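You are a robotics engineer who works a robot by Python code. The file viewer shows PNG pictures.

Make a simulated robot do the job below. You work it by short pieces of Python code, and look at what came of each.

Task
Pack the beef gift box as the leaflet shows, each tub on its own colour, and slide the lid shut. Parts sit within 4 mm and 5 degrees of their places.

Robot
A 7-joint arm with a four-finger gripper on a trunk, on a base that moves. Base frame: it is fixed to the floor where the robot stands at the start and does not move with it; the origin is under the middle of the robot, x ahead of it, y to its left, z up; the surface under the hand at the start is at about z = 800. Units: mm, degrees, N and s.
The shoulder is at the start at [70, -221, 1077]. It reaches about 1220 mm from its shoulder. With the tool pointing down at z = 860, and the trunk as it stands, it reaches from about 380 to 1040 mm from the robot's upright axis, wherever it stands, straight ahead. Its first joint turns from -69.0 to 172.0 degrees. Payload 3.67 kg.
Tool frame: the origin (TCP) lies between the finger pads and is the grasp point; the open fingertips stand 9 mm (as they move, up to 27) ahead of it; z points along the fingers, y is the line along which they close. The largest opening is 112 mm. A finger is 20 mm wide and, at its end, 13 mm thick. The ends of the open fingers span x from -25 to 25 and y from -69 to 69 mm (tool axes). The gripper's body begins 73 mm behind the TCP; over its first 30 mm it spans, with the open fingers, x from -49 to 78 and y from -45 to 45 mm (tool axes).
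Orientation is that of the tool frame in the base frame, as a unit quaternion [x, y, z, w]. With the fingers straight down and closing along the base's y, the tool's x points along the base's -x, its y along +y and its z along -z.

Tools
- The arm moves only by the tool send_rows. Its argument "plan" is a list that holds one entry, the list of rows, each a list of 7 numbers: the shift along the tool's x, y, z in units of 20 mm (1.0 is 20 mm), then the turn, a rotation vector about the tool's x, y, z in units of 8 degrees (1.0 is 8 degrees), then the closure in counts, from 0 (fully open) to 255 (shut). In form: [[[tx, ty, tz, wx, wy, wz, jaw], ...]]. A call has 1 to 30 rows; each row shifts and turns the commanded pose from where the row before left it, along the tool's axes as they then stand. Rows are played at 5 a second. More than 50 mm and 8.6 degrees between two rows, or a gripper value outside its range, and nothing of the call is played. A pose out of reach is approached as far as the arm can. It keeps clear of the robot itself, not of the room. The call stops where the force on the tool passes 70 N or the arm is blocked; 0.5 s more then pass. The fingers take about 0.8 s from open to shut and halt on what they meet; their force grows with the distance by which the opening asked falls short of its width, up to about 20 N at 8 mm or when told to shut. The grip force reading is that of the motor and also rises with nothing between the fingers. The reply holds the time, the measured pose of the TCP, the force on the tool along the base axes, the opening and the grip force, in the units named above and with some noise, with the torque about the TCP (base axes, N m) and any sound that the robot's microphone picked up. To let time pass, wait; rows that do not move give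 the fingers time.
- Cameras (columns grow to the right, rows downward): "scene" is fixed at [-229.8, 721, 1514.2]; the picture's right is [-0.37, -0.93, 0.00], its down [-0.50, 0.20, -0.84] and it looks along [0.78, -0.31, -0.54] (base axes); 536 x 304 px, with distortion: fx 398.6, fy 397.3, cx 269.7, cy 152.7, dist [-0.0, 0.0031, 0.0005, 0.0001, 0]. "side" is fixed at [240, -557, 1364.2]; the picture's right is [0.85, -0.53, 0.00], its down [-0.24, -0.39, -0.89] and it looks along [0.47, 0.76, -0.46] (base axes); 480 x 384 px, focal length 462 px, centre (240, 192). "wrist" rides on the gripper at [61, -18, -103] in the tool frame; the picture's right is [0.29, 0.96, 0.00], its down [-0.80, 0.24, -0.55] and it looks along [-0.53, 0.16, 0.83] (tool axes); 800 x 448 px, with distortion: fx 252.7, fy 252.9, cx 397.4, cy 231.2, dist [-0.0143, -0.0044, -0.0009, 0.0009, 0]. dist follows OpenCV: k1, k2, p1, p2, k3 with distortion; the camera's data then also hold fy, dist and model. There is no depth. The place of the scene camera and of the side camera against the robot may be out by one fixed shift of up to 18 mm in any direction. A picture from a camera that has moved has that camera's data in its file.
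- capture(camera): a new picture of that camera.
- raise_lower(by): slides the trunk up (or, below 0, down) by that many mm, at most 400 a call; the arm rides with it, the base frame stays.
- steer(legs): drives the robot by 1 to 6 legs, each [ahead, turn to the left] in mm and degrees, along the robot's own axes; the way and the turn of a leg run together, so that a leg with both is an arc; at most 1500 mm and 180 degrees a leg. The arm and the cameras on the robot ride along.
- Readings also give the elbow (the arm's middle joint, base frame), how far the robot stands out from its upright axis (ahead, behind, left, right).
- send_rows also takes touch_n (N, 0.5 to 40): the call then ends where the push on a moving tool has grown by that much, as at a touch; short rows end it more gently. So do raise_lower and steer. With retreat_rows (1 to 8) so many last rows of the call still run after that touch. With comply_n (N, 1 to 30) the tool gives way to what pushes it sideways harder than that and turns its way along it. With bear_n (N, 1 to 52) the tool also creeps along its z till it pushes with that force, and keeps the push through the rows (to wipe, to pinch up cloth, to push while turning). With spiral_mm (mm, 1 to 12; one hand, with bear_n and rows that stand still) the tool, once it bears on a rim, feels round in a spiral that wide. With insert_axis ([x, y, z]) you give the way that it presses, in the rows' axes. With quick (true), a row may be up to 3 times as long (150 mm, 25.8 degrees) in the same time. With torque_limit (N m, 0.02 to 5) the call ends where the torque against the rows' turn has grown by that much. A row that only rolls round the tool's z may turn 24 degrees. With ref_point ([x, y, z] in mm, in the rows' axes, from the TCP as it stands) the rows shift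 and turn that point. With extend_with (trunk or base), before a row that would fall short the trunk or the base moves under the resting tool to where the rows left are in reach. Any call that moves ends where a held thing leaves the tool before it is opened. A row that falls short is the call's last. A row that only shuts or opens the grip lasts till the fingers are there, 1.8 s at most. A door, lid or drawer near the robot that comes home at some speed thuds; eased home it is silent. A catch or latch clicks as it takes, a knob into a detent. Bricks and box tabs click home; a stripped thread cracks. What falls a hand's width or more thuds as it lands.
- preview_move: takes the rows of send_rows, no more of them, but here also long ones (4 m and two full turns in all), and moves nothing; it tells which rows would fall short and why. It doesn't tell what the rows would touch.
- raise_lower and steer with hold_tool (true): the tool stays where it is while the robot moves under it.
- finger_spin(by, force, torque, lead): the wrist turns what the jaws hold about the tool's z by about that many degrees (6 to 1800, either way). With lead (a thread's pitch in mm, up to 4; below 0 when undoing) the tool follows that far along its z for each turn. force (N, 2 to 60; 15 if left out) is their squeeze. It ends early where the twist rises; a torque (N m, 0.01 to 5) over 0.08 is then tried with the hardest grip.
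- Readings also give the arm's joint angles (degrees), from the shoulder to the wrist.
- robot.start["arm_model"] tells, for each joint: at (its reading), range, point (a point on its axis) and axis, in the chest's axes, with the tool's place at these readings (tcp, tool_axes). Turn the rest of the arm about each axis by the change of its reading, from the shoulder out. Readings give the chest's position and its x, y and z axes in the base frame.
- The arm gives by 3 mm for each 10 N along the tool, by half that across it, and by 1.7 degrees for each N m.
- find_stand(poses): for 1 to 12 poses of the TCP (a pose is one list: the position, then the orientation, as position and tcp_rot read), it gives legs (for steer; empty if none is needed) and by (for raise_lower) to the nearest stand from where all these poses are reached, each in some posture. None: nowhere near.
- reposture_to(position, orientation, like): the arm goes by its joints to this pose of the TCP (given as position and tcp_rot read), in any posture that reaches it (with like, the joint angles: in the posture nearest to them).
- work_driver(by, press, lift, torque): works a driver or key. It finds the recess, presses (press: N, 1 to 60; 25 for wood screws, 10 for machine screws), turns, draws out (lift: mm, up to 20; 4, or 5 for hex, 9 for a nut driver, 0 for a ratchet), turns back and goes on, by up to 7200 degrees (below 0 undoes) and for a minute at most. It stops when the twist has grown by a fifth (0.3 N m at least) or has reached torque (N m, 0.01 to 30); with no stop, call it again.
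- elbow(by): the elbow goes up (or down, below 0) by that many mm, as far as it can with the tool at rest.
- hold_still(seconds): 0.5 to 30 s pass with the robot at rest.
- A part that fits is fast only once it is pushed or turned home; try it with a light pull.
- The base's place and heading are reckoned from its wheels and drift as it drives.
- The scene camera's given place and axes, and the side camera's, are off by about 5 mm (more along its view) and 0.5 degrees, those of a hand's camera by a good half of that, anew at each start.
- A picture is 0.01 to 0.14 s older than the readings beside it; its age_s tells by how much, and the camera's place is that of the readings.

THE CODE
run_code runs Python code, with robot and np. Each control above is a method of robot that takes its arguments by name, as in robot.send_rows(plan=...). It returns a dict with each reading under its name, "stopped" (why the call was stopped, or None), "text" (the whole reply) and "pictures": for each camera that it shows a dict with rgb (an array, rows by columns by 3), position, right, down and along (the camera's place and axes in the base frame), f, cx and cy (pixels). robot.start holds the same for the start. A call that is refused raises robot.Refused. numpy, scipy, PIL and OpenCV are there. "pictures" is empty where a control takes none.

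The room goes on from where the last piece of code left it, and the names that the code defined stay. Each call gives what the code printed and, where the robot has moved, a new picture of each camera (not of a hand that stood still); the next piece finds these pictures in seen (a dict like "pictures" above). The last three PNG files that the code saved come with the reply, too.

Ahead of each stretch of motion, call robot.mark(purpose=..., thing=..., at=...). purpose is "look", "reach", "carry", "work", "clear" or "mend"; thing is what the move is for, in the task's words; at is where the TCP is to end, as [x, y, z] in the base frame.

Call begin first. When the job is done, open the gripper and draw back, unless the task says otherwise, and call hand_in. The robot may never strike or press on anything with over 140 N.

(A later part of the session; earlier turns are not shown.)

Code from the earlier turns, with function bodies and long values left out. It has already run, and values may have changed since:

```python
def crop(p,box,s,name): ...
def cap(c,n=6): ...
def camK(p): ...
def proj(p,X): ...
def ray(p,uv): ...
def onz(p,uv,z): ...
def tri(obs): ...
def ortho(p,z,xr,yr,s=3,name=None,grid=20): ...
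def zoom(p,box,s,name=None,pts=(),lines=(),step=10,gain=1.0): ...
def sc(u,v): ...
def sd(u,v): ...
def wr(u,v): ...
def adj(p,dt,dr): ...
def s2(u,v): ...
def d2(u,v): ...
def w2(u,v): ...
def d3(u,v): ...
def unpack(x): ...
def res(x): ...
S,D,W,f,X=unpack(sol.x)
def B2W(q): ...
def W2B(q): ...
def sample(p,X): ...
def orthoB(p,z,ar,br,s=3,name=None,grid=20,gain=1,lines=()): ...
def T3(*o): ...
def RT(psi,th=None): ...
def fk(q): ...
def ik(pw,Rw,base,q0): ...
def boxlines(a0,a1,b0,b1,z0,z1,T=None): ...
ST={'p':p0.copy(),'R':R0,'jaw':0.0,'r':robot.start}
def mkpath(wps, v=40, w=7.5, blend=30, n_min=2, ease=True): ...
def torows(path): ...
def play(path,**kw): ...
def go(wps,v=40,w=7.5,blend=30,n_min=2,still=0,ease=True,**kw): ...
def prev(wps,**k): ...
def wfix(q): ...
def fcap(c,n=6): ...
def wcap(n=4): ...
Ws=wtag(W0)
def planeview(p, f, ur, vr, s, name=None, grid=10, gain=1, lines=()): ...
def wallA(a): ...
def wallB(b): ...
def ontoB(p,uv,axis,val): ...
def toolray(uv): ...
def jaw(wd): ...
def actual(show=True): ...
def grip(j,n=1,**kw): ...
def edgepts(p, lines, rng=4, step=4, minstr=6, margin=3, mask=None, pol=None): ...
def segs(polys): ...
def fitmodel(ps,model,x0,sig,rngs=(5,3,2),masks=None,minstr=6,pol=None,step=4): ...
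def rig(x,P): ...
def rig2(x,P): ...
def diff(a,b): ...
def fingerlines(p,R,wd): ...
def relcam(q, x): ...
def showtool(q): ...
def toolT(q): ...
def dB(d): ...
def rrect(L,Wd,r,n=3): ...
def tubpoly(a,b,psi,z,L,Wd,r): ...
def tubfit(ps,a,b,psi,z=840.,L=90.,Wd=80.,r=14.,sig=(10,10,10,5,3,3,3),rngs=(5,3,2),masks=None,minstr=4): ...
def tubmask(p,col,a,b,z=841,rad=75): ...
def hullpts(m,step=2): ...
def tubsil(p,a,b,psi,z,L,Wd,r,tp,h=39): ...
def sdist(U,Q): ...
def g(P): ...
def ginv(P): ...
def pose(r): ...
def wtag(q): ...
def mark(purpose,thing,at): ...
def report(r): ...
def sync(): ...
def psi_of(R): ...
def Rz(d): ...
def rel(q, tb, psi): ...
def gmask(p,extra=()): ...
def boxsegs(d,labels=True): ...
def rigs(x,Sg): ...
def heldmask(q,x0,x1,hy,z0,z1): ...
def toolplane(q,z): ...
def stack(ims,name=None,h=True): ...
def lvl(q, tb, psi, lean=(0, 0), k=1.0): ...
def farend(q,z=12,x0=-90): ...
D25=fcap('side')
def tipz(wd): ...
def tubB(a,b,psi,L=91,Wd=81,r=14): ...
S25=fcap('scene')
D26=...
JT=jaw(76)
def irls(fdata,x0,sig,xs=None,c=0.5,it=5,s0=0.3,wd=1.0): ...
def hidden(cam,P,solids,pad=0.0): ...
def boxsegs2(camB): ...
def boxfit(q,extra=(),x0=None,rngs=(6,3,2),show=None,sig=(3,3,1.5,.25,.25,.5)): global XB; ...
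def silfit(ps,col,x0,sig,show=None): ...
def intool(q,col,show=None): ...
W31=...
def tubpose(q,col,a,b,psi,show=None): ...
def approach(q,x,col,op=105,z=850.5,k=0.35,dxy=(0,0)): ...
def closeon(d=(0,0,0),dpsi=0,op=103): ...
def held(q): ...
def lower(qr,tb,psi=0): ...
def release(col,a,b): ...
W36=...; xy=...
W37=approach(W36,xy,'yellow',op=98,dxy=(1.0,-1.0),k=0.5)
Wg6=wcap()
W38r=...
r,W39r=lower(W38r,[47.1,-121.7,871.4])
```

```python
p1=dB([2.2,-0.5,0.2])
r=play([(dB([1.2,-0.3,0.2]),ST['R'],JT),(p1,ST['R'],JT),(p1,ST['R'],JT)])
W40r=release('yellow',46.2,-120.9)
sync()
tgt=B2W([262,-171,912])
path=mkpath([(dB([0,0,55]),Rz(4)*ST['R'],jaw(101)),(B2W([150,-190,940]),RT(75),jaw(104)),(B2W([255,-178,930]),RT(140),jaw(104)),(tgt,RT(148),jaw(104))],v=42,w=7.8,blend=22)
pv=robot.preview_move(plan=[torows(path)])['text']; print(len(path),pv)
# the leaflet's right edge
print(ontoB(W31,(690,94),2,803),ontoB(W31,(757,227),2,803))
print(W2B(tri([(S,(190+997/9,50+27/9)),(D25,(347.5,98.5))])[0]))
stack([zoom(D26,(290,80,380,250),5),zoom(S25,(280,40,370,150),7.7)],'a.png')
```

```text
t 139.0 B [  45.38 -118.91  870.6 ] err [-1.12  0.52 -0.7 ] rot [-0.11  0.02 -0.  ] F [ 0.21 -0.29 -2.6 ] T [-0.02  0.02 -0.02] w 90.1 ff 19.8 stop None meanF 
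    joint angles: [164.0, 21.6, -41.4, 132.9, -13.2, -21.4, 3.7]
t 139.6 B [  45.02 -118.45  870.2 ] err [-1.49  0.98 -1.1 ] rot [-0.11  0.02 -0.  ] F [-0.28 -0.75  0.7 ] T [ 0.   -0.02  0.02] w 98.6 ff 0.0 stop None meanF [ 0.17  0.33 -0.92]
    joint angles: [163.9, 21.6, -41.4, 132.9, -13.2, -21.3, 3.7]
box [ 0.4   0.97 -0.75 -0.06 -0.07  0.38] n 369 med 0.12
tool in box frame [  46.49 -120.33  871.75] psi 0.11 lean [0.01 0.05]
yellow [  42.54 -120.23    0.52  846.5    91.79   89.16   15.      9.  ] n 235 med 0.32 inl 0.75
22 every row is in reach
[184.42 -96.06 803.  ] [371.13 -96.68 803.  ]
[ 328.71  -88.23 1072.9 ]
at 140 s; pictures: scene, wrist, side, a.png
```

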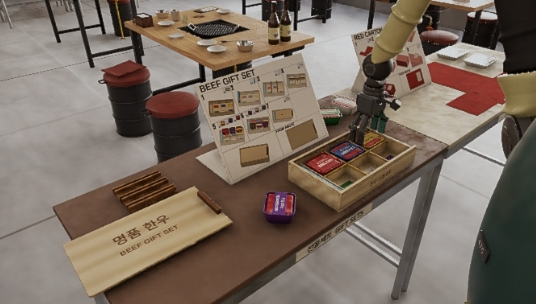

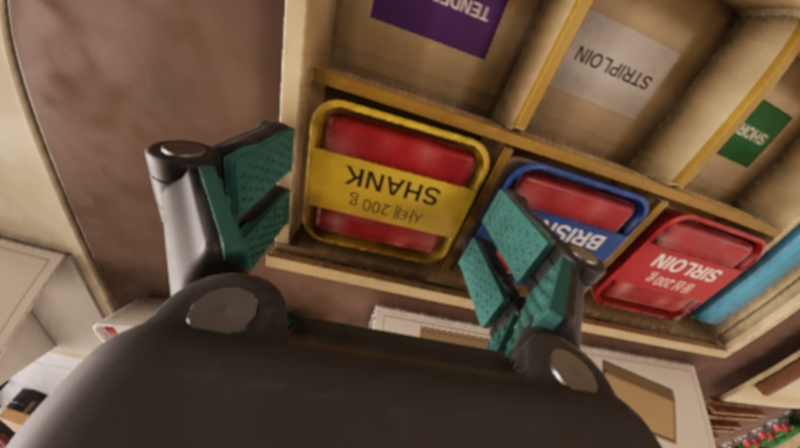

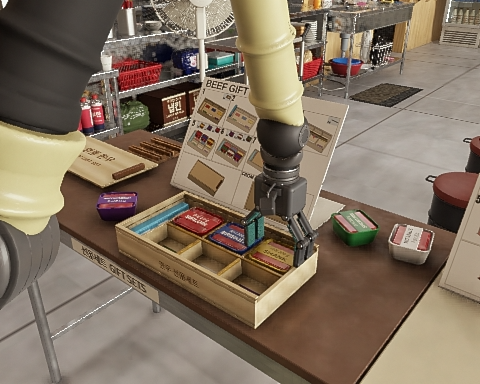

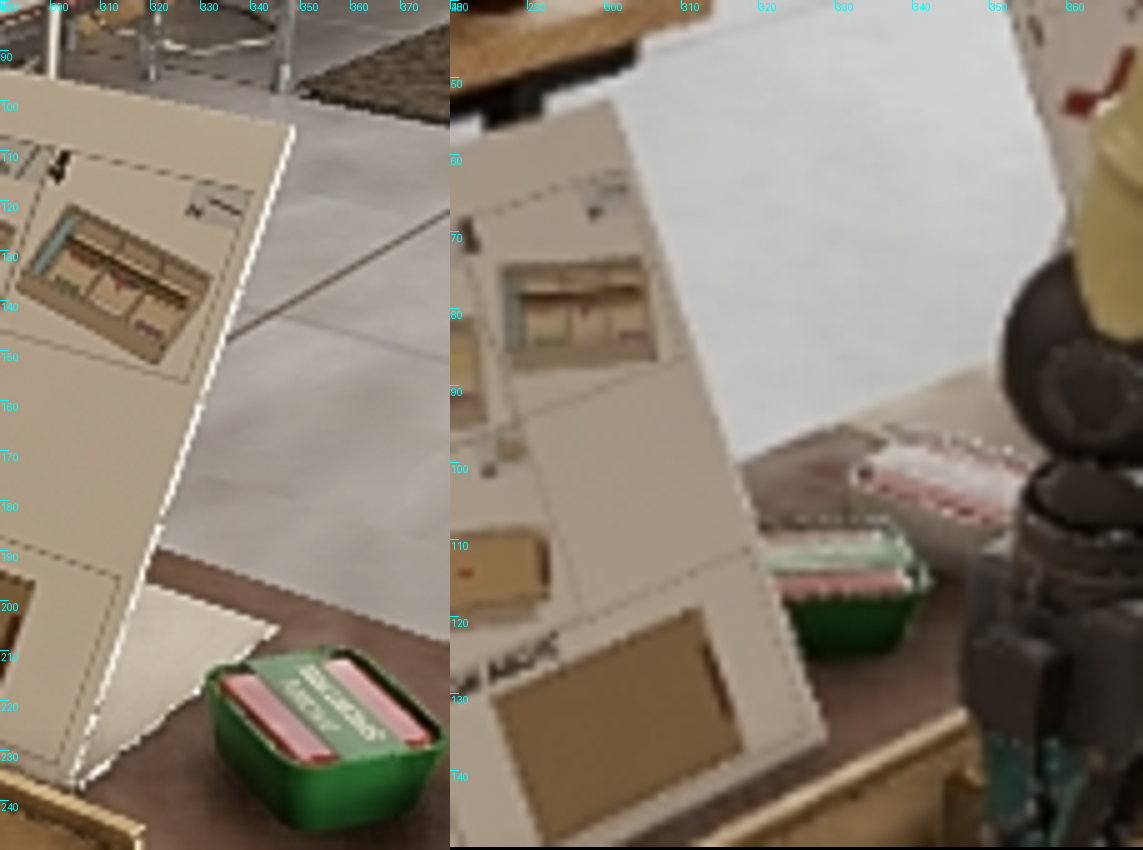

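```python
orthoB(W40r,846.5,(-10,100),(-180,140),4.5,'c.png',grid=10,lines=[tubB(46.25,b,0,90,80) for b in(-120.9,-18.2,84.4)])
print('other leaflet',ontoB(Ws,(352,260),2,803),ontoB(Ws,(364,318),2,803))
tgt=B2W([262,-186,908])
path=mkpath([(dB([0,0,55]),Rz(4)*ST['R'],jaw(101)),(B2W([150,-195,940]),RT(75),jaw(103)),(B2W([255,-197,925]),RT(140),jaw(103)),(tgt,RT(148),jaw(103))],v=42,w=7.8,blend=22)
pv=robot.preview_move(plan=[torows(path)])['text']; print(len(path),pv)
if 'every row' in pv:
    mark('reach','green tub',tgt)
    r=play(path); actual()
    W41=wcap(); D41=fcap('side')
    xg=tubpose(W41,'green',262,-171,148)
    orthoB(W41,840.3,(180,350),(-350,-80),4.5,'a.png',grid=10,lines=[tubB(*xg[:3],90,80),tubB(278,-289,-78,90,80)])
```

```text
other leaflet [ 205.11 -377.41  803.  ] [ 398.08 -374.43  803.  ]
22 every row is in reach
t 144.5 B [ 262.86 -186.64  907.6 ] err [ 0.86 -0.64 -0.4 ] rot [ 0.1  -0.05  0.36] F [-0.21 -0.56 -0.3 ] T [0.05 0.   0.03] w 102.4 ff 0.1 stop None meanF 
    joint angles: [161.2, 36.4, -36.0, 100.8, -22.3, -43.7, -141.8]
ACT B [ 263.14 -185.42  907.57] psi 148.11 z lean(a,b) deg [-0.02  0.16] vs cmd [ 1.14  0.58 -0.43] [0.16 0.02 0.11]
green [ 261.96 -171.72  146.51  840.3    89.26   78.9    15.      9.  ] n 225 med 0.11 inl 0.99
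at 144 s; pictures: scene, wrist, side, c.png, a.png
```

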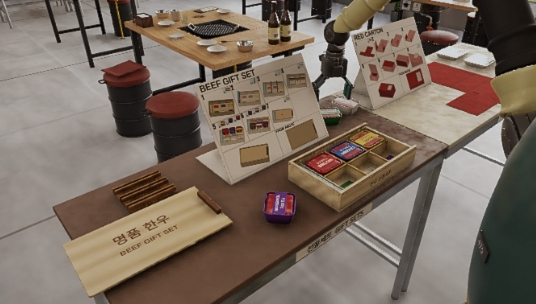

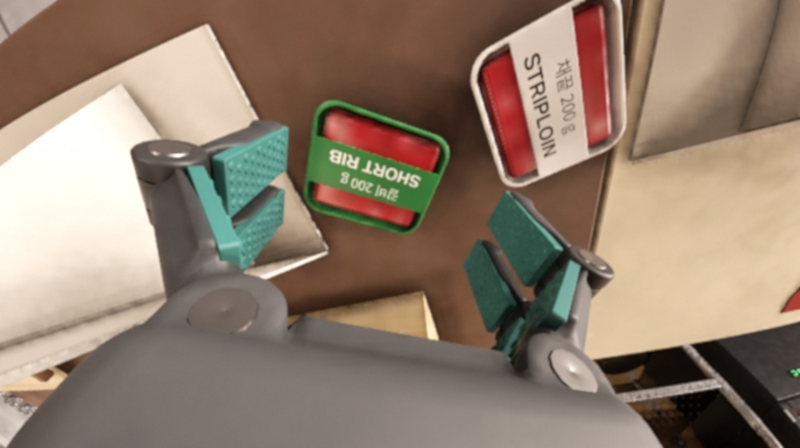

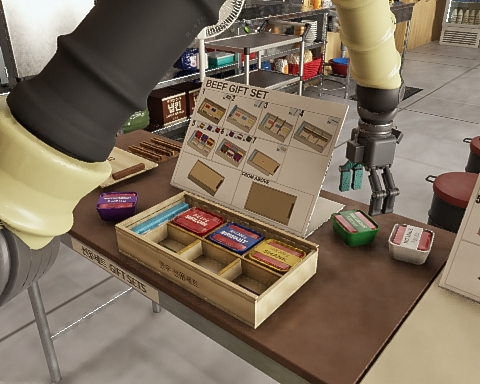

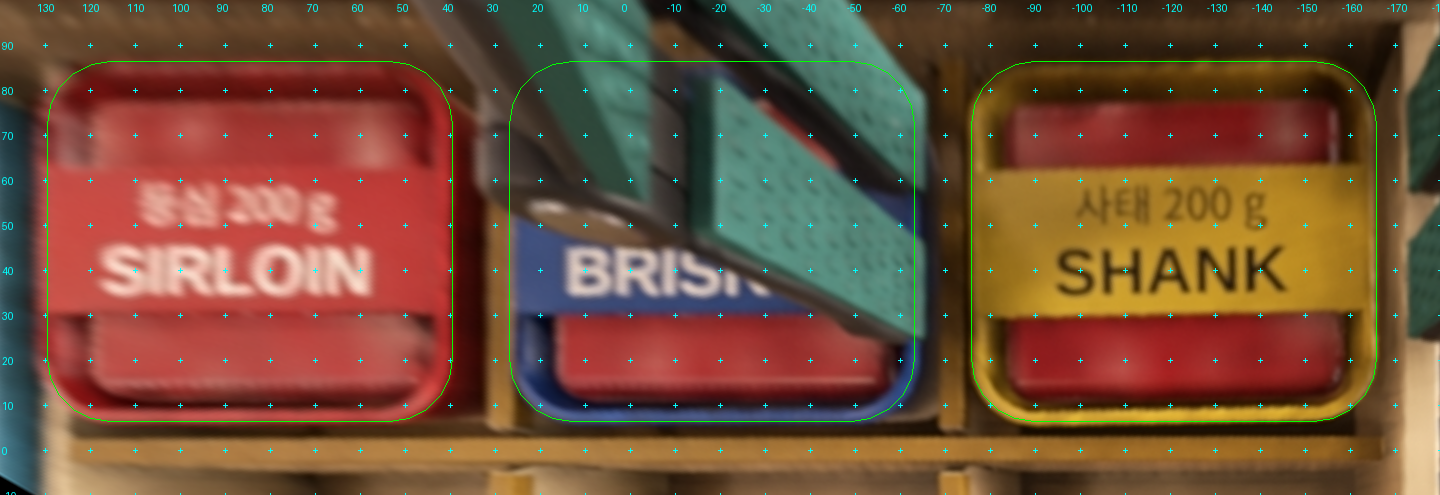

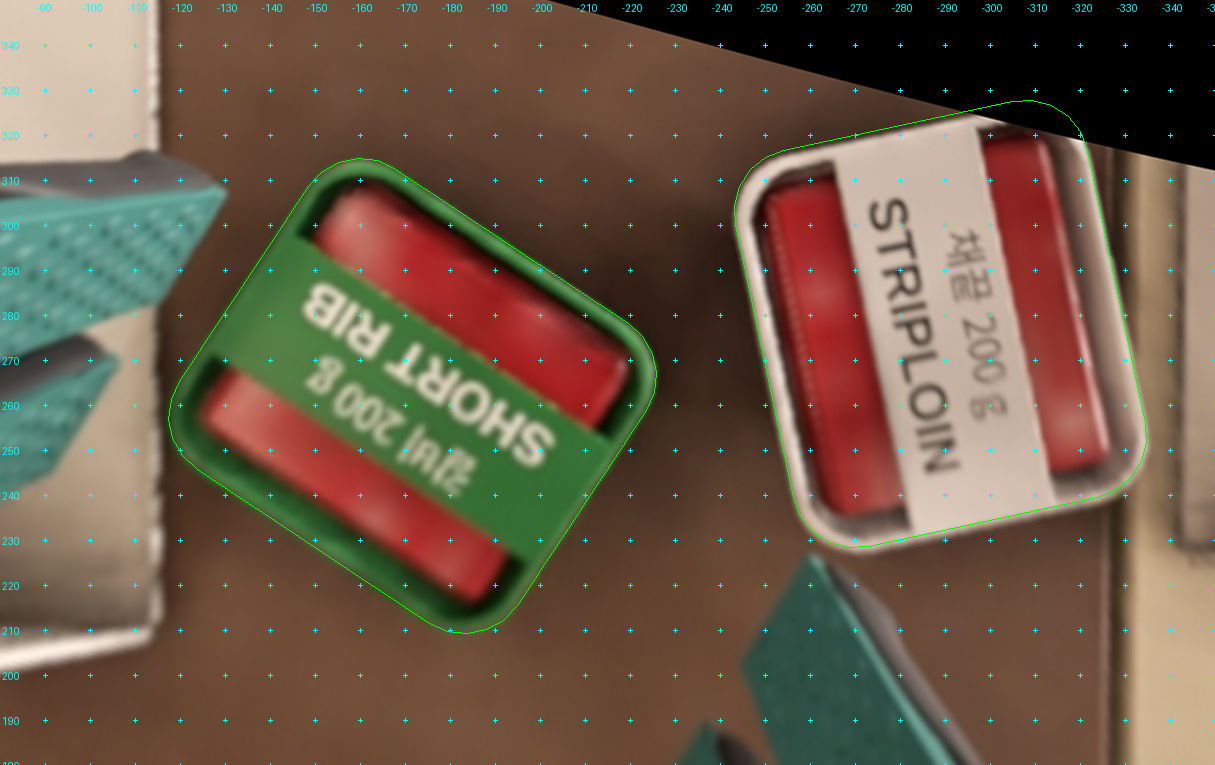

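```python
W42=approach(W41,xg,'green',op=102)
intool(W42,'green')
planeview(W42,toolplane(W42,10.3),(-50,50),(-60,60),6,'b.png',grid=10)
```

```text
t 147.4 B [ 261.62 -172.6   848.3 ] err [ 0.06 -0.68 -1.85] rot [0.31 0.1  0.36] F [-0.27  0.42  0.9 ] T [ 0.01 -0.    0.02] w 102.4 ff 0.0 stop None meanF 
    joint angles: [155.3, 37.7, -34.1, 101.5, -21.2, -38.2, -140.0]
ACT B [ 262.67 -172.18  850.18] psi 146.65 z lean(a,b) deg [-0.1  0.2] vs cmd [ 1.11 -0.26  0.02] [0.2  0.1  0.14]
green [ 261.31 -171.48  146.43  838.79   90.01   79.99   15.      9.  ] n 299 med 0.23 inl 0.98
in tool [-1.49  0.18 11.39] dpsi -0.22
at 147 s; pictures: scene, wrist, side, b.png
```

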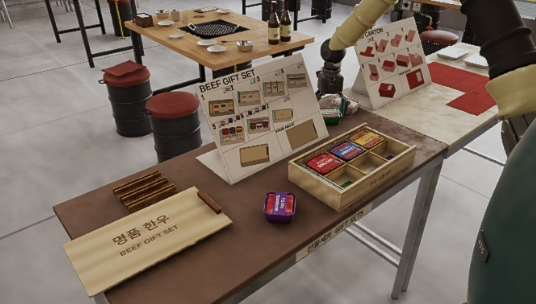

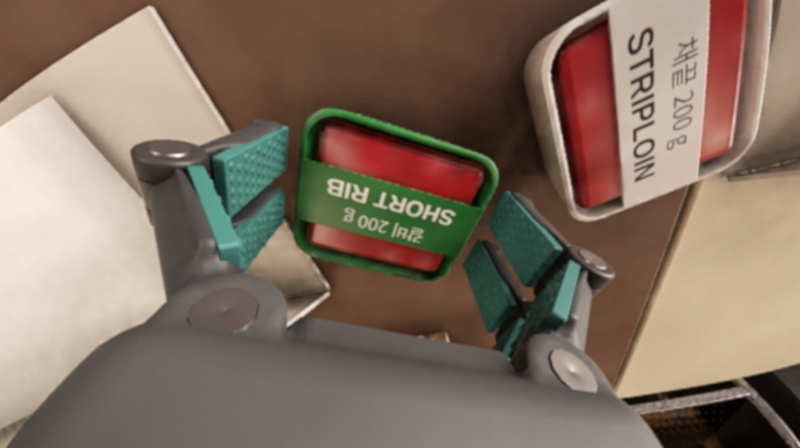

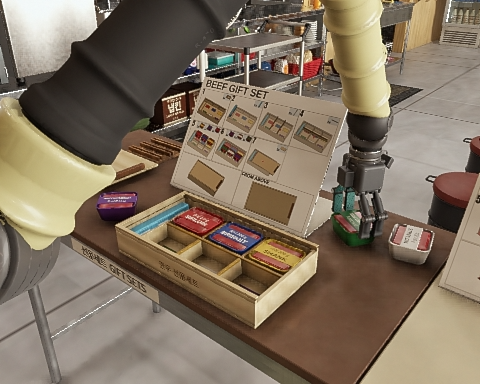

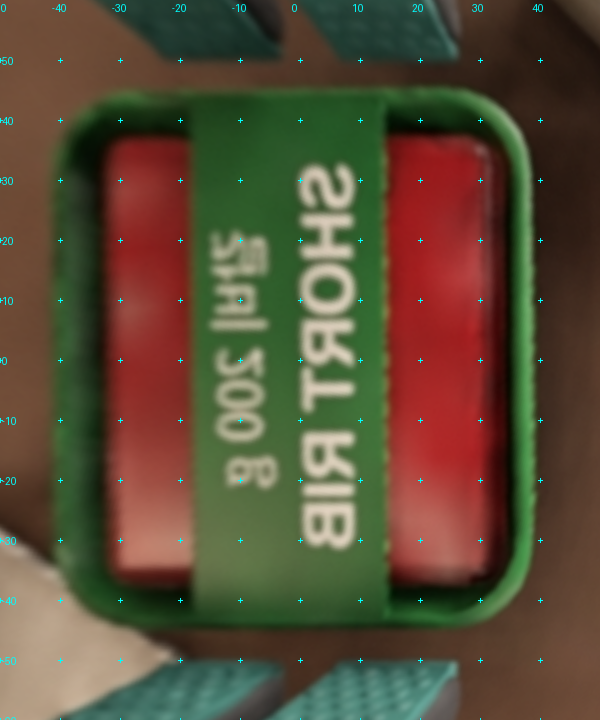

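```python
r=closeon((-0.8,0,0),-0.2,op=100)
Wg7=wcap(); actual()
if r['width']>84 and r['finger_force']>8:
    tgt=B2W([-47,85,922])
    path=mkpath([(dB([0,0,48]),ST['R'],JT),(B2W([225,-195,920]),RT(142),JT),(B2W([120,-170,940]),RT(110),JT),(B2W([-40,65,937]),RT(5),JT),(tgt,RT(0.2),JT)],v=36,w=7.6,blend=18)
    pv=robot.preview_move(plan=[torows(path)[:30]])['text']; print(len(path),pv)
    print(robot.preview_move(plan=[torows([(tgt,RT(0.2),JT),(tgt+[0,0,-58],RT(0.2),JT)])])['text'])
    if 'every row' in pv:
        mark('carry','green tub',tgt)
        r=play(path); actual()
        W43=wcap(); D43=fcap('side')
        W43r=boxfit(W43,held(W43),show='b.png'); intool(W43r,'green')
        stack([planeview(q,toolplane(q,10.3),(-50,50),(-60,60),6,grid=10) for q in (Wg7,W43)],'c.png')
```

```text
t 148.7 B [ 262.69 -171.19  849.  ] err [ 1.79  0.29 -1.15] rot [ 0.36 -0.05 -0.03] F [-0.62  0.34  2.  ] T [0.11 0.07 0.  ] w 89.7 ff 20.0 stop None meanF [0.02 0.2  1.52]
    joint angles: [155.3, 37.5, -34.1, 101.7, -21.1, -37.9, -139.5]
ACT B [ 263.33 -170.01  850.69] psi 146.24 z lean(a,b) deg [-0.09  0.26] vs cmd [2.43 1.47 0.54] [ 0.26  0.09 -0.07]
24 every row is in reach
every row is in reach
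t 154.4 B [-47.77  83.89 922.4 ] err [-0.77 -1.11  0.4 ] rot [ 0.23 -0.04  0.27] F [ 0.3   0.53 -2.4 ] T [0.01 0.04 0.02] w 89.7 ff 19.7 stop None meanF 
    joint angles: [158.2, -14.2, -26.6, 141.7, 44.7, -31.9, -24.0]
ACT B [-46.27  83.84 923.79] psi 0.37 z lean(a,b) deg [0.05 0.12] vs cmd [ 0.73 -1.16  1.79] [ 0.12 -0.05  0.17]
box [-0.82  1.26 -0.97  0.01 -0.04  0.47] n 580 med 0.21
tool in box frame [-44.71  82.96 924.78] psi -0.10 lean [0.02 0.11]
green [-44.22  83.02   0.43 917.11  90.    80.    15.     9.  ] n 161 med 33.53 inl 0.35
in tool [-0.49  0.05  7.67] dpsi 0.53
at 154 s; pictures: scene, wrist, side, b.png, c.png
```

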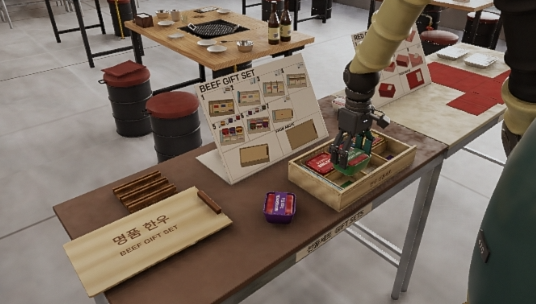

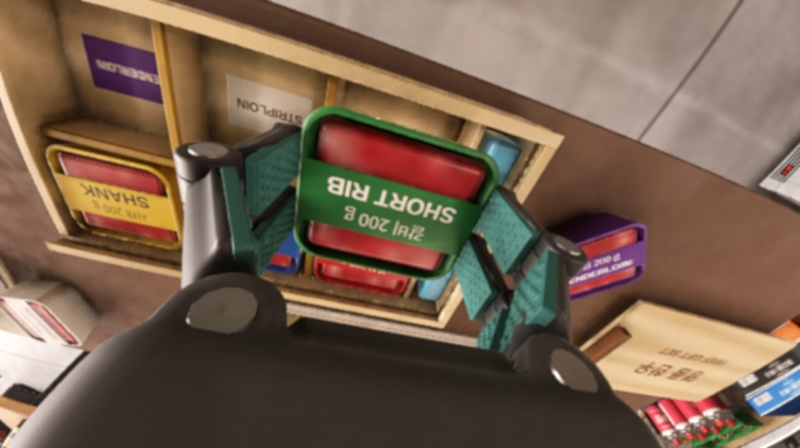

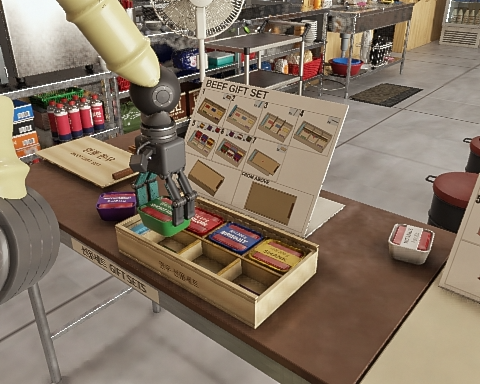

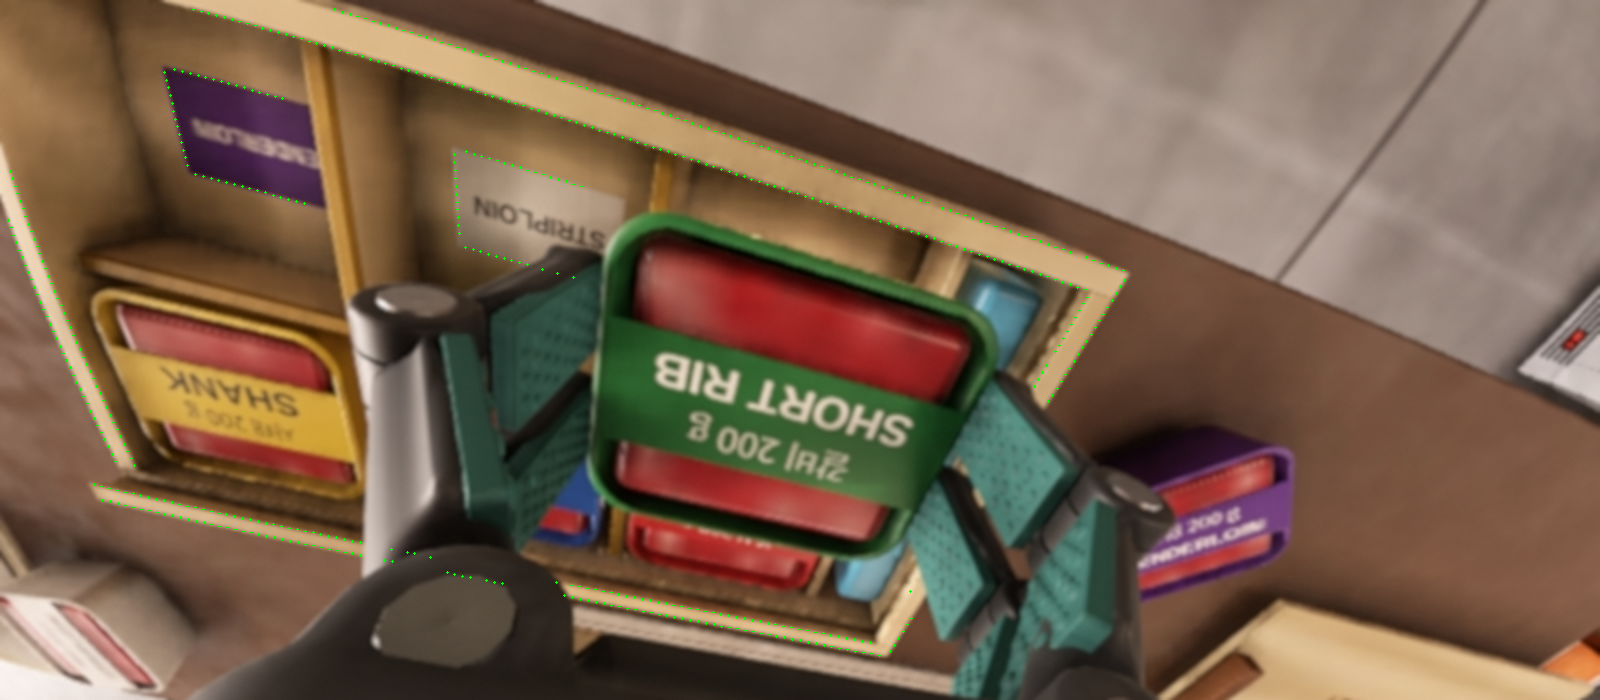

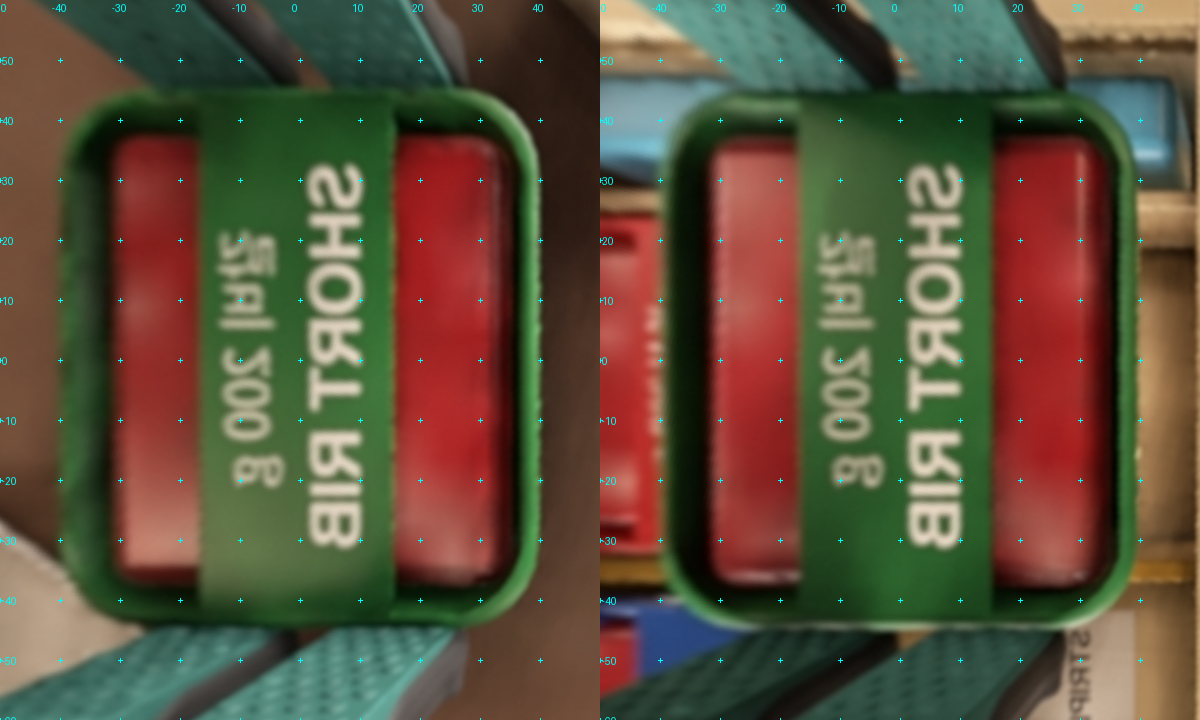

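```python
mark('carry','green tub',B2W([-46.4,84,863]))
r,W44r=lower(W43r,[-46.2,83.8,863.2])
```

```text
t 157.3 B [-49.1   88.02 859.9 ] err [-0.61  2.19 -0.52] rot [0.19 0.08 0.17] F [ 0.73 -0.06 -2.5 ] T [-0.   -0.01 -0.02] w 89.7 ff 19.1 stop None meanF 
    joint angles: [152.7, -6.4, -21.9, 142.4, 49.1, -20.5, -27.3]
ACT B [-48.26  87.16 861.88] psi 0.48 z lean(a,b) deg [0.06 0.06] vs cmd [0.24 1.33 1.46] [ 0.11 -0.07  0.18]
box [-1.83  1.58 -0.25  0.13 -0.12  0.41] n 389 med 0.26
tool in box frame [-45.74  85.99 862.04] psi 0.07 lean [-0.06 -0.07]
at 157 s; pictures: scene, wrist, side
```

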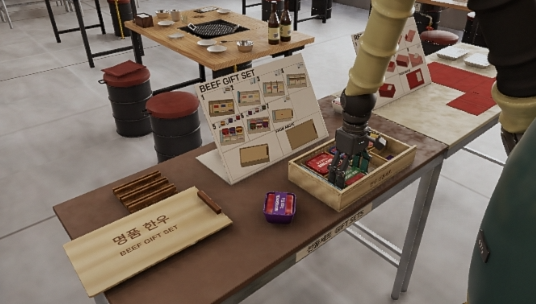

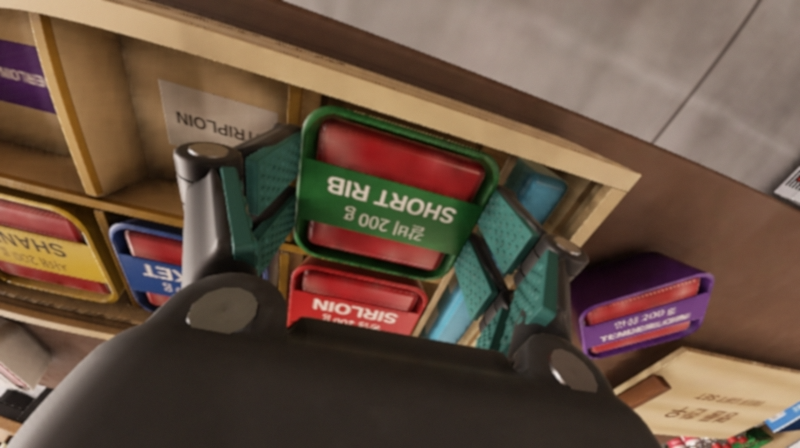

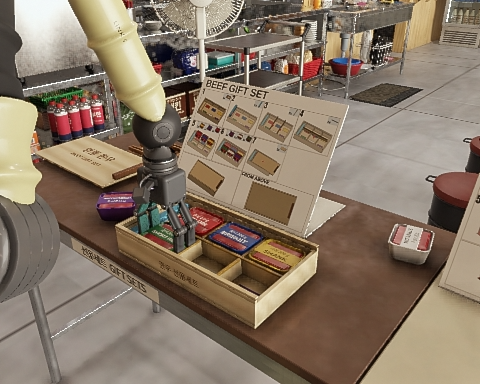

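```python
p1=dB([-0.6,-1.5,0.1])
r=play([(p1,ST['R'],JT),(p1,ST['R'],JT)])
W45r=release('green',-46.2,84.4)
orthoB(W45r,846.5,(-100,10),(20,150),4.5,'c.png',grid=10,lines=[tubB(-46.25,84.4,0,90,80)])
tgt=B2W([277.5,-288,910])
path=mkpath([(dB([0,0,62]),ST['R'],jaw(101)),(B2W([235,-265,932]),RT(-72),jaw(104)),(tgt,RT(-78),jaw(104))],v=42,w=7.5,blend=22)
pv=robot.preview_move(plan=[torows(path)])['text']; print(len(path),pv)
if 'every row' in pv:
    mark('reach','white tub',tgt)
    r=play(path); actual()
    W46=wcap(); D46=fcap('side')
    xw=tubpose(W46,'white',277.5,-289,-78,'b.png')
    orthoB(W46,840.3,(200,350),(-380,-220),4.5,'a.png',grid=10,lines=[tubB(*xw[:3],90,80)])
```

```text
t 157.8 B [-50.07  84.01 860.9 ] err [-0.98 -0.32  0.38] rot [0.19 0.08 0.28] F [ 0.13  0.06 -0.5 ] T [-0.04  0.01  0.01] w 89.7 ff 19.9 stop None meanF 
    joint angles: [152.8, -6.2, -22.1, 142.5, 48.9, -20.3, -27.5]
t 158.4 B [-49.93  84.38 860.6 ] err [-0.84  0.05  0.08] rot [0.19 0.08 0.28] F [ 0.49 -0.4   0.4 ] T [ 0.04 -0.01 -0.04] w 98.5 ff 0.1 stop None meanF [ 0.22  0.15 -0.76]
    joint angles: [152.7, -6.1, -22.1, 142.5, 48.9, -20.3, -27.5]
box [-1.92  2.08 -1.52  0.13 -0.11  0.34] n 388 med 0.26
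tool in box frame [-46.15  83.5  861.71] psi 0.10 lean [-0.05 -0.07]
green [-46.55  83.87  -0.31 846.5   89.19  77.93  14.99   9.  ] n 281 med 0.24 inl 0.89
16 every row is in reach
t 162.2 B [ 277.26 -287.79  909.8 ] err [-0.24  0.21 -0.2 ] rot [-0.31  0.19  0.15] F [0.35 0.08 0.4 ] T [-0.01  0.   -0.01] w 103.7 ff 0.0 stop None meanF 
    joint angles: [128.6, 17.9, -65.7, 94.0, 48.3, -57.5, 24.7]
ACT B [ 277.65 -288.08  911.19] psi -78.04 z lean(a,b) deg [-0.2 -0.3] vs cmd [ 0.15 -0.08  1.19] [-0.3   0.2  -0.04]
white [ 276.49 -290.17  -78.04  840.3    90.03   80.12   15.      9.  ] n 226 med 0.13 inl 1.0
at 162 s; pictures: scene, wrist, side, c.png, b.png, a.png
```

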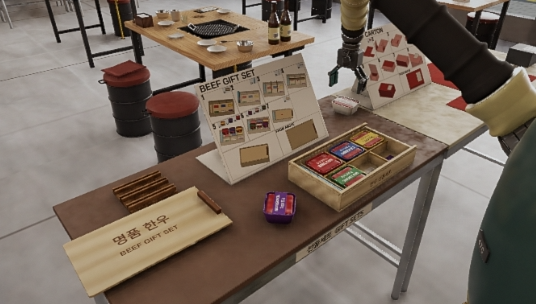

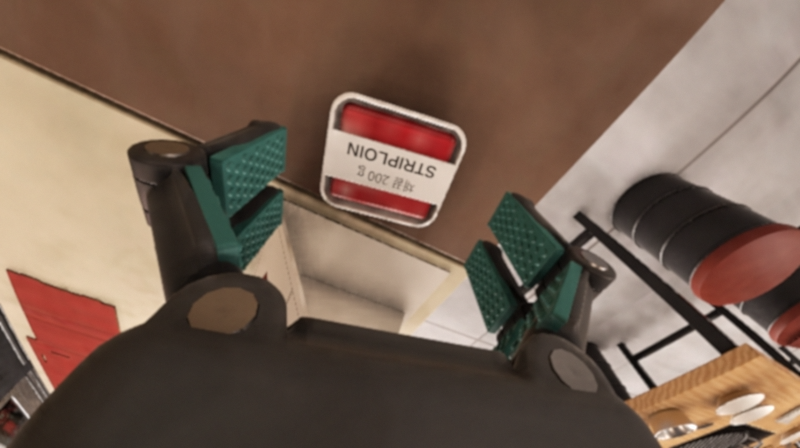

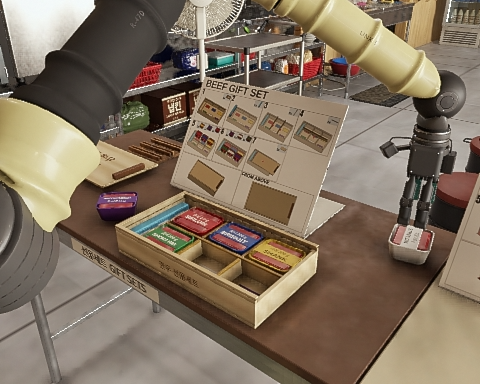

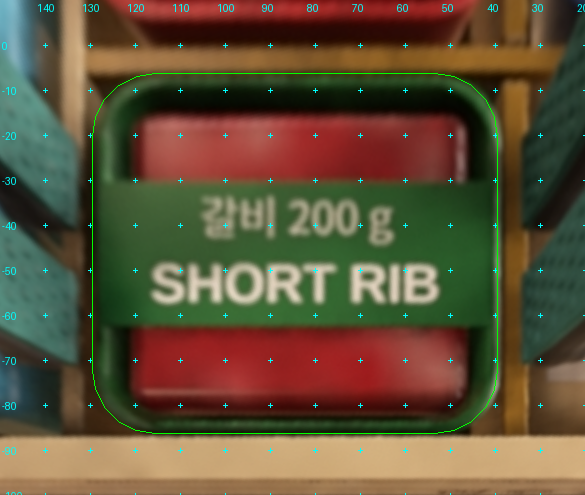

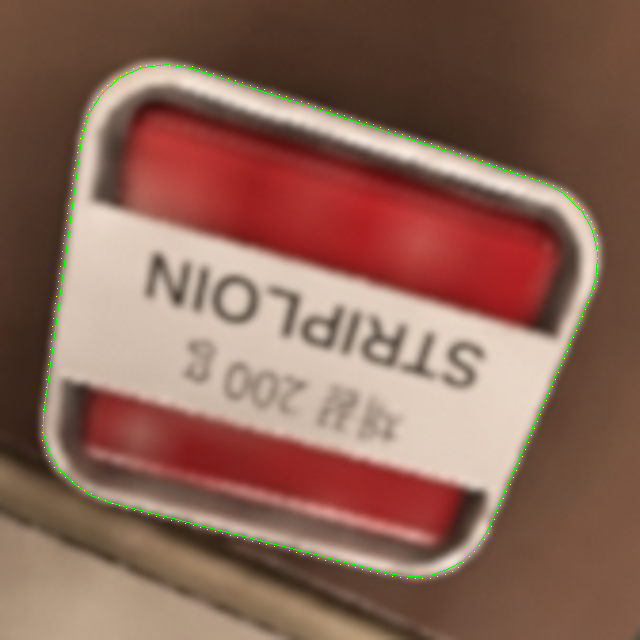

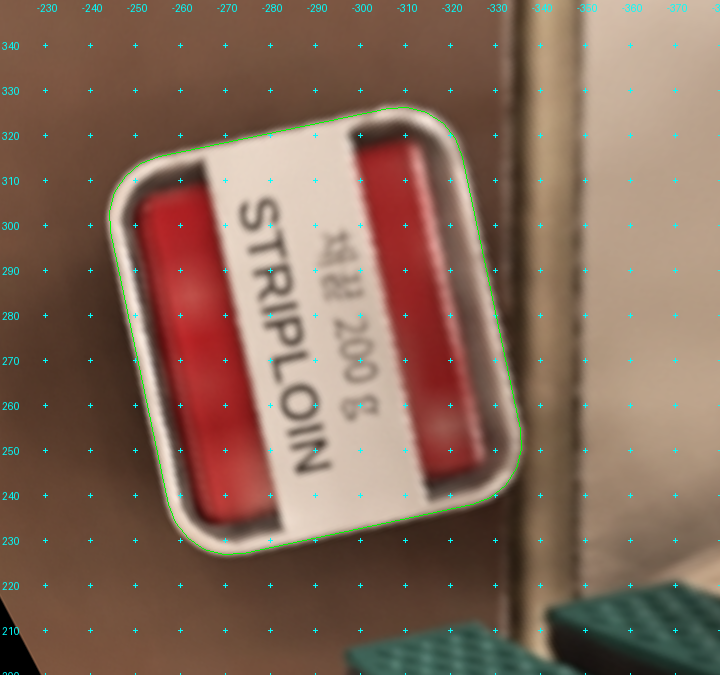

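```python
W47=approach(W46,xw,'white',op=103)
intool(W47,'white')
planeview(W47,toolplane(W47,10.3),(-50,50),(-60,60),6,'b.png',grid=10)
```

```text
t 165.2 B [ 276.16 -288.44  849.6 ] err [-0.28  1.7   0.02] rot [-0.31  0.19  0.19] F [ 0.62 -0.34 -1.  ] T [0.   0.01 0.  ] w 103.7 ff 0.1 stop None meanF 
    joint angles: [126.0, 20.5, -61.9, 94.6, 50.4, -52.6, 23.3]
ACT B [ 277.52 -287.42  850.78] psi -77.99 z lean(a,b) deg [-0.19 -0.28] vs cmd [1.08 2.73 1.19] [-0.28  0.19  0.05]
white [ 278.12 -289.54  -78.07  839.3    89.99   80.01   15.      9.  ] n 212 med 0.34 inl 0.88
in tool [-2.15  0.2  11.49] dpsi -0.08
at 165 s; pictures: scene, wrist, side, b.png
```

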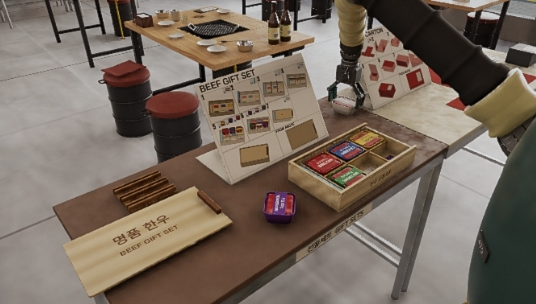

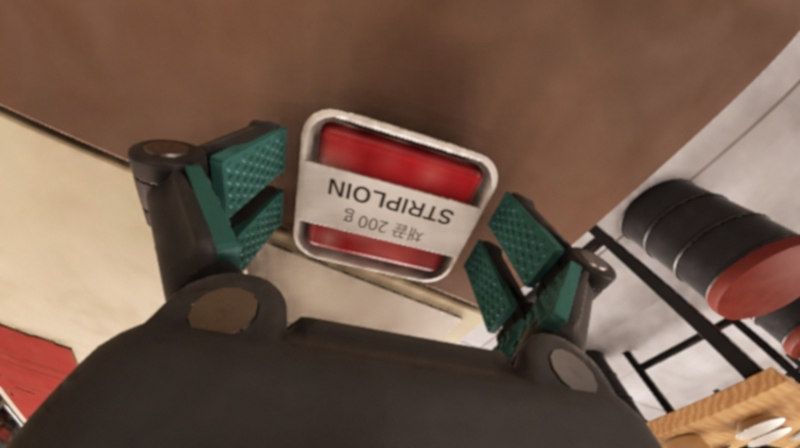

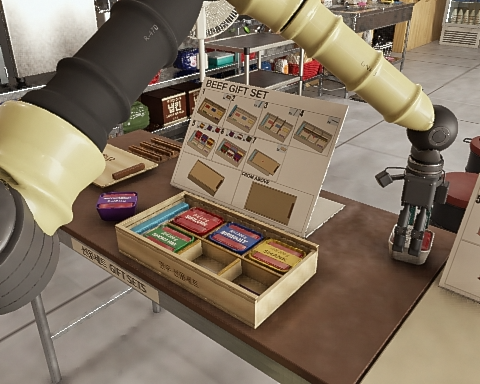

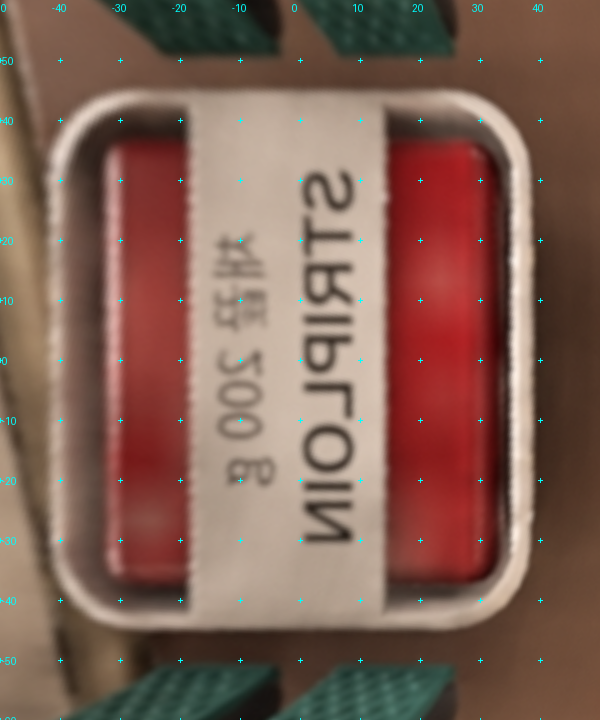

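```python
r=closeon((-1.2,0,0.2),0,op=101)
Wg8=wcap(); actual()
if r['width']>84 and r['finger_force']>8:
    tgt=B2W([-47.5,-17.5,922])
    path=mkpath([(dB([0,0,70]),ST['R'],JT),(B2W([150,-215,938]),RT(-48),JT),(B2W([-35,-32,937]),RT(-3),JT),(tgt,RT(0.2),JT)],v=36,w=7.3,blend=20)
    pv=robot.preview_move(plan=[torows(path)[:30]])['text']; print(len(path),pv)
    if 'every row' in pv:
        mark('carry','white tub',tgt)
        r=play(path); actual()
        W48=wcap(); D48=fcap('side')
        W48r=boxfit(W48,held(W48),show='b.png')
        stack([planeview(q,toolplane(q,10.3),(-50,50),(-60,60),6,grid=10) for q in (Wg8,W48)],'c.png')
```

```text
t 166.6 B [ 277.43 -289.88  850.4 ] err [0.75 1.44 1.02] rot [-0.22  0.26  0.19] F [ 0.53  0.55 -0.2 ] T [-0.05 -0.05  0.03] w 89.4 ff 20.2 stop None meanF [-0.14  0.15  0.08]
    joint angles: [126.0, 20.7, -62.0, 94.3, 50.2, -52.9, 23.3]
ACT B [ 276.67 -289.03  850.9 ] psi -78.03 z lean(a,b) deg [-0.36 -0.09] vs cmd [-0.02  2.29  1.51] [-0.09  0.36  0.01]
16 every row is in reach
t 170.2 B [-44.33 -23.4  926.9 ] err [ 3.17 -5.9   4.9 ] rot [-0.05  0.36 -1.01] F [-0.62 -0.51 -2.3 ] T [-0.01  0.    0.02] w 89.4 ff 19.9 stop None meanF 
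    joint angles: [159.7, -5.6, -39.2, 143.8, 36.9, -29.0, -31.4] | out of reach, approached as far as the arm can: row 16 (row 16: joint 4 at its end (1 is at the shoulder); short by 7.0 mm and 1.0 degrees)
ACT B [-43.87 -22.96 927.96] psi -0.89 z lean(a,b) deg [-0.43  0.07] vs cmd [ 3.63 -5.46  5.96] [ 0.06  0.43 -1.09]
box [-2.03  1.29  0.09  0.08 -0.08  0.44] n 596 med 0.26
tool in box frame [-41.88 -23.79 927.97] psi -1.33 lean [-0.51 -0.01]
at 170 s; pictures: scene, wrist, side, b.png, c.png
```

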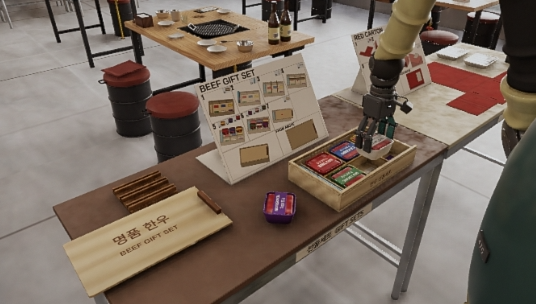

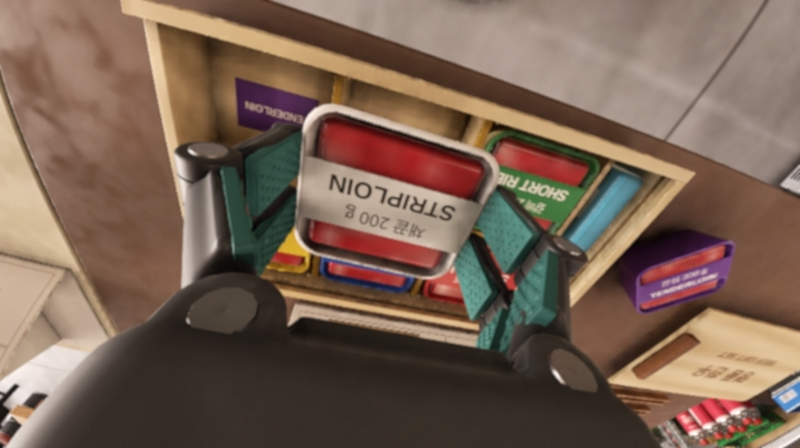

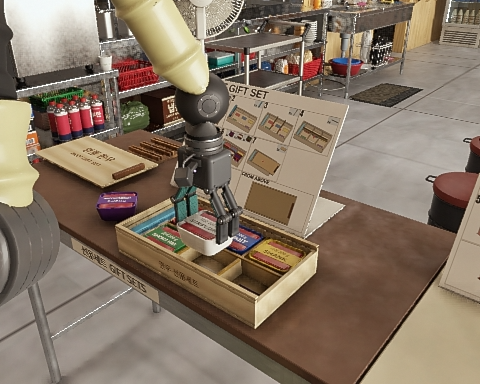

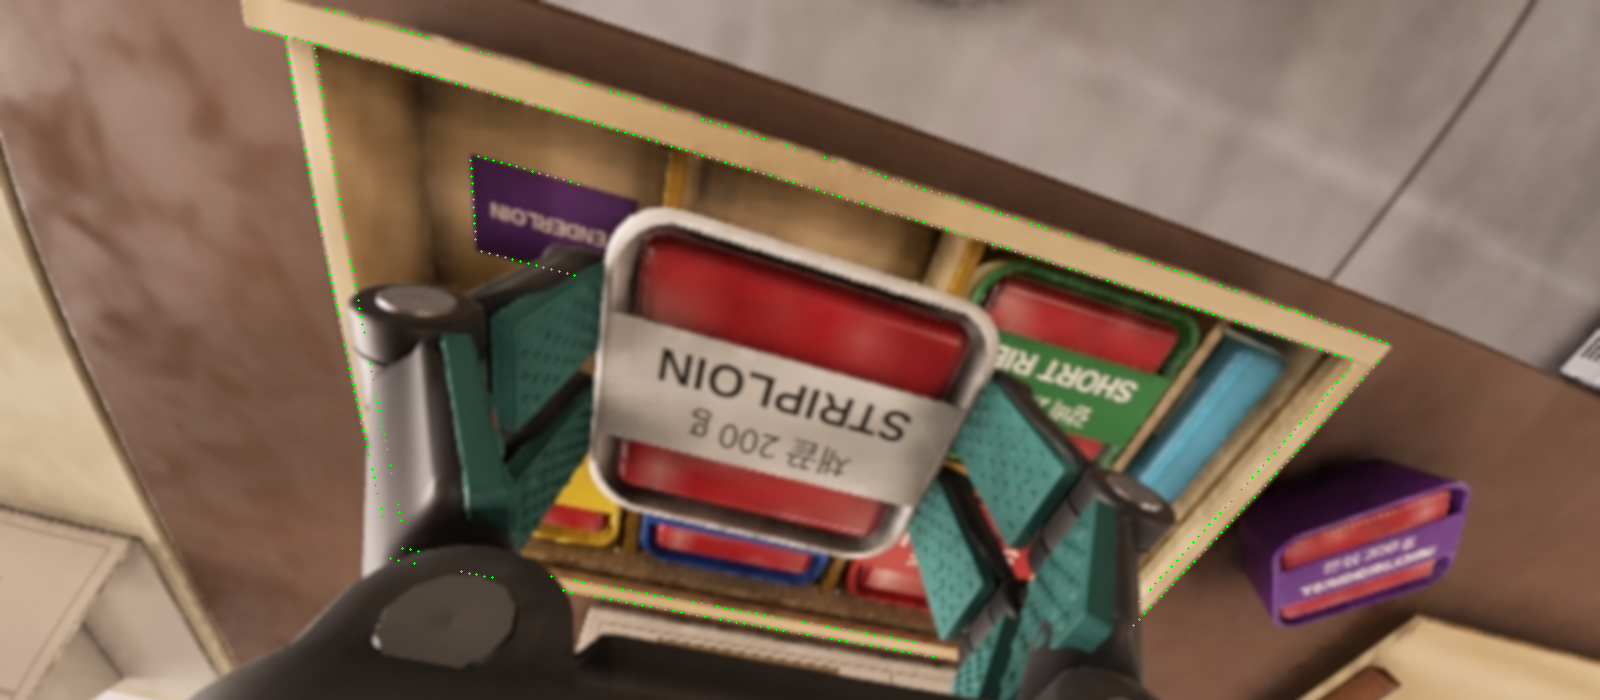

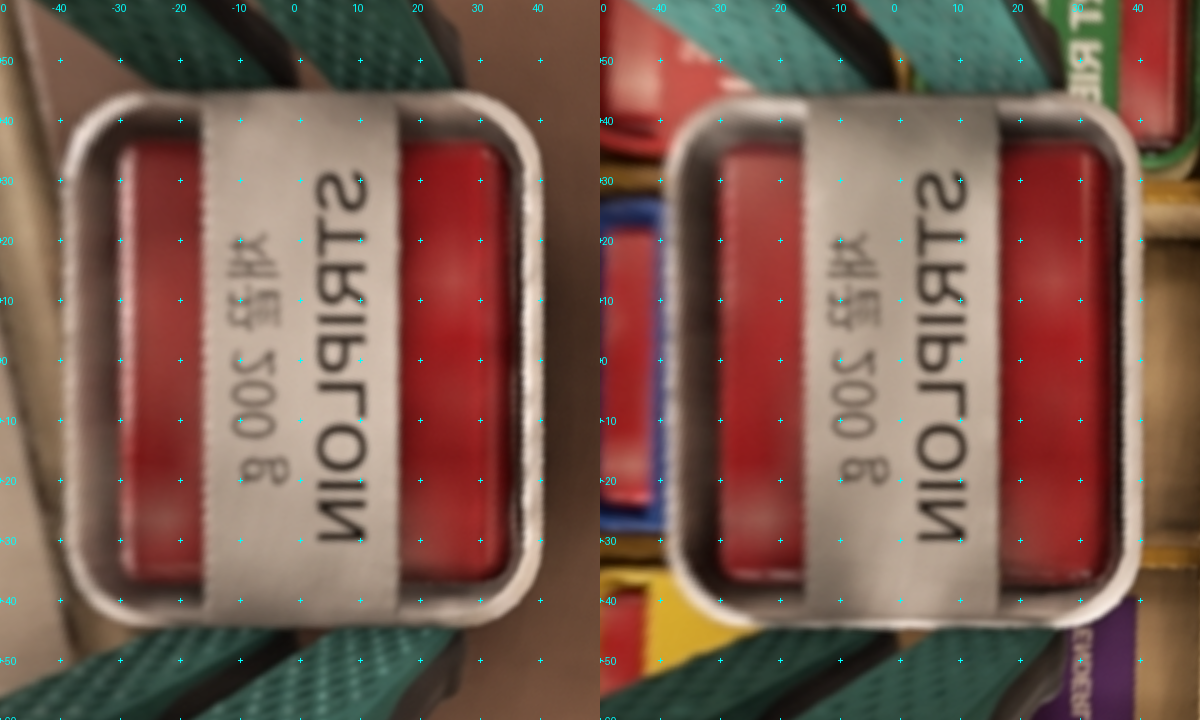

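```python
mark('carry','white tub',W48['tp'])
r=robot.steer(legs=[[-70,0]],hold_tool=True); ST['r']=r
print(r['text']); sync(); report(r); actual()
W49=wcap(); W49r=boxfit(W49,held(W49),rngs=(12,6,3,2),sig=(6,6,1.5,.25,.25,1),show='b.png')
```

```text
time_s: 172.1
position: [564.0, 101.3, 926.3]
tcp_rot: [-0.172, 0.985, -0.001, -0.003]
force: [-0.2, -0.1, -1.8]
wrist_torque: [0.05, 0.0, -0.01]
width: 89.4
finger_force: 19.7
joint angles: [155.1, -7.2, -35.9, 136.2, 38.3, -33.2, -26.5]
elbow: [278.0, 116.8, 1535.0]
trunk travel left (down, up): [-526.0, 314.0]
robot x, y, heading: [-33.6, -61.8, 58.4]
stands out: [518.0, 280.0, 300.0, 495.0]
chest position: [-37.6, -61.2, 1079.1]
chest axes: [[0.5267, 0.8501, 0.0006], [-0.8501, 0.5267, 0.0004], [0.0, -0.0007, 1.0]]
t 172.1 B [-44.49 -22.69 926.3 ] err [-0.4  -0.06 -0.35] rot [0.   0.05 0.03] F [-0.22 -0.02 -1.8 ] T [ 0.05 -0.02 -0.01] w 89.4 ff 19.7 stop None meanF 
    joint angles: [155.1, -7.2, -35.9, 136.2, 38.3, -33.2, -26.5]
ACT B [-43.69 -22.57 927.  ] psi -0.87 z lean(a,b) deg [-0.27 -0.05] vs cmd [0.4  0.06 0.35] [-0.   -0.05 -0.03]
box [-1.14  1.57 -1.13  0.04 -0.2   0.5 ] n 556 med 0.24
tool in box frame [-42.41 -23.69 928.3 ] psi -1.37 lean [-0.47 -0.09]
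at 172 s; pictures: scene, wrist, side, b.png
```

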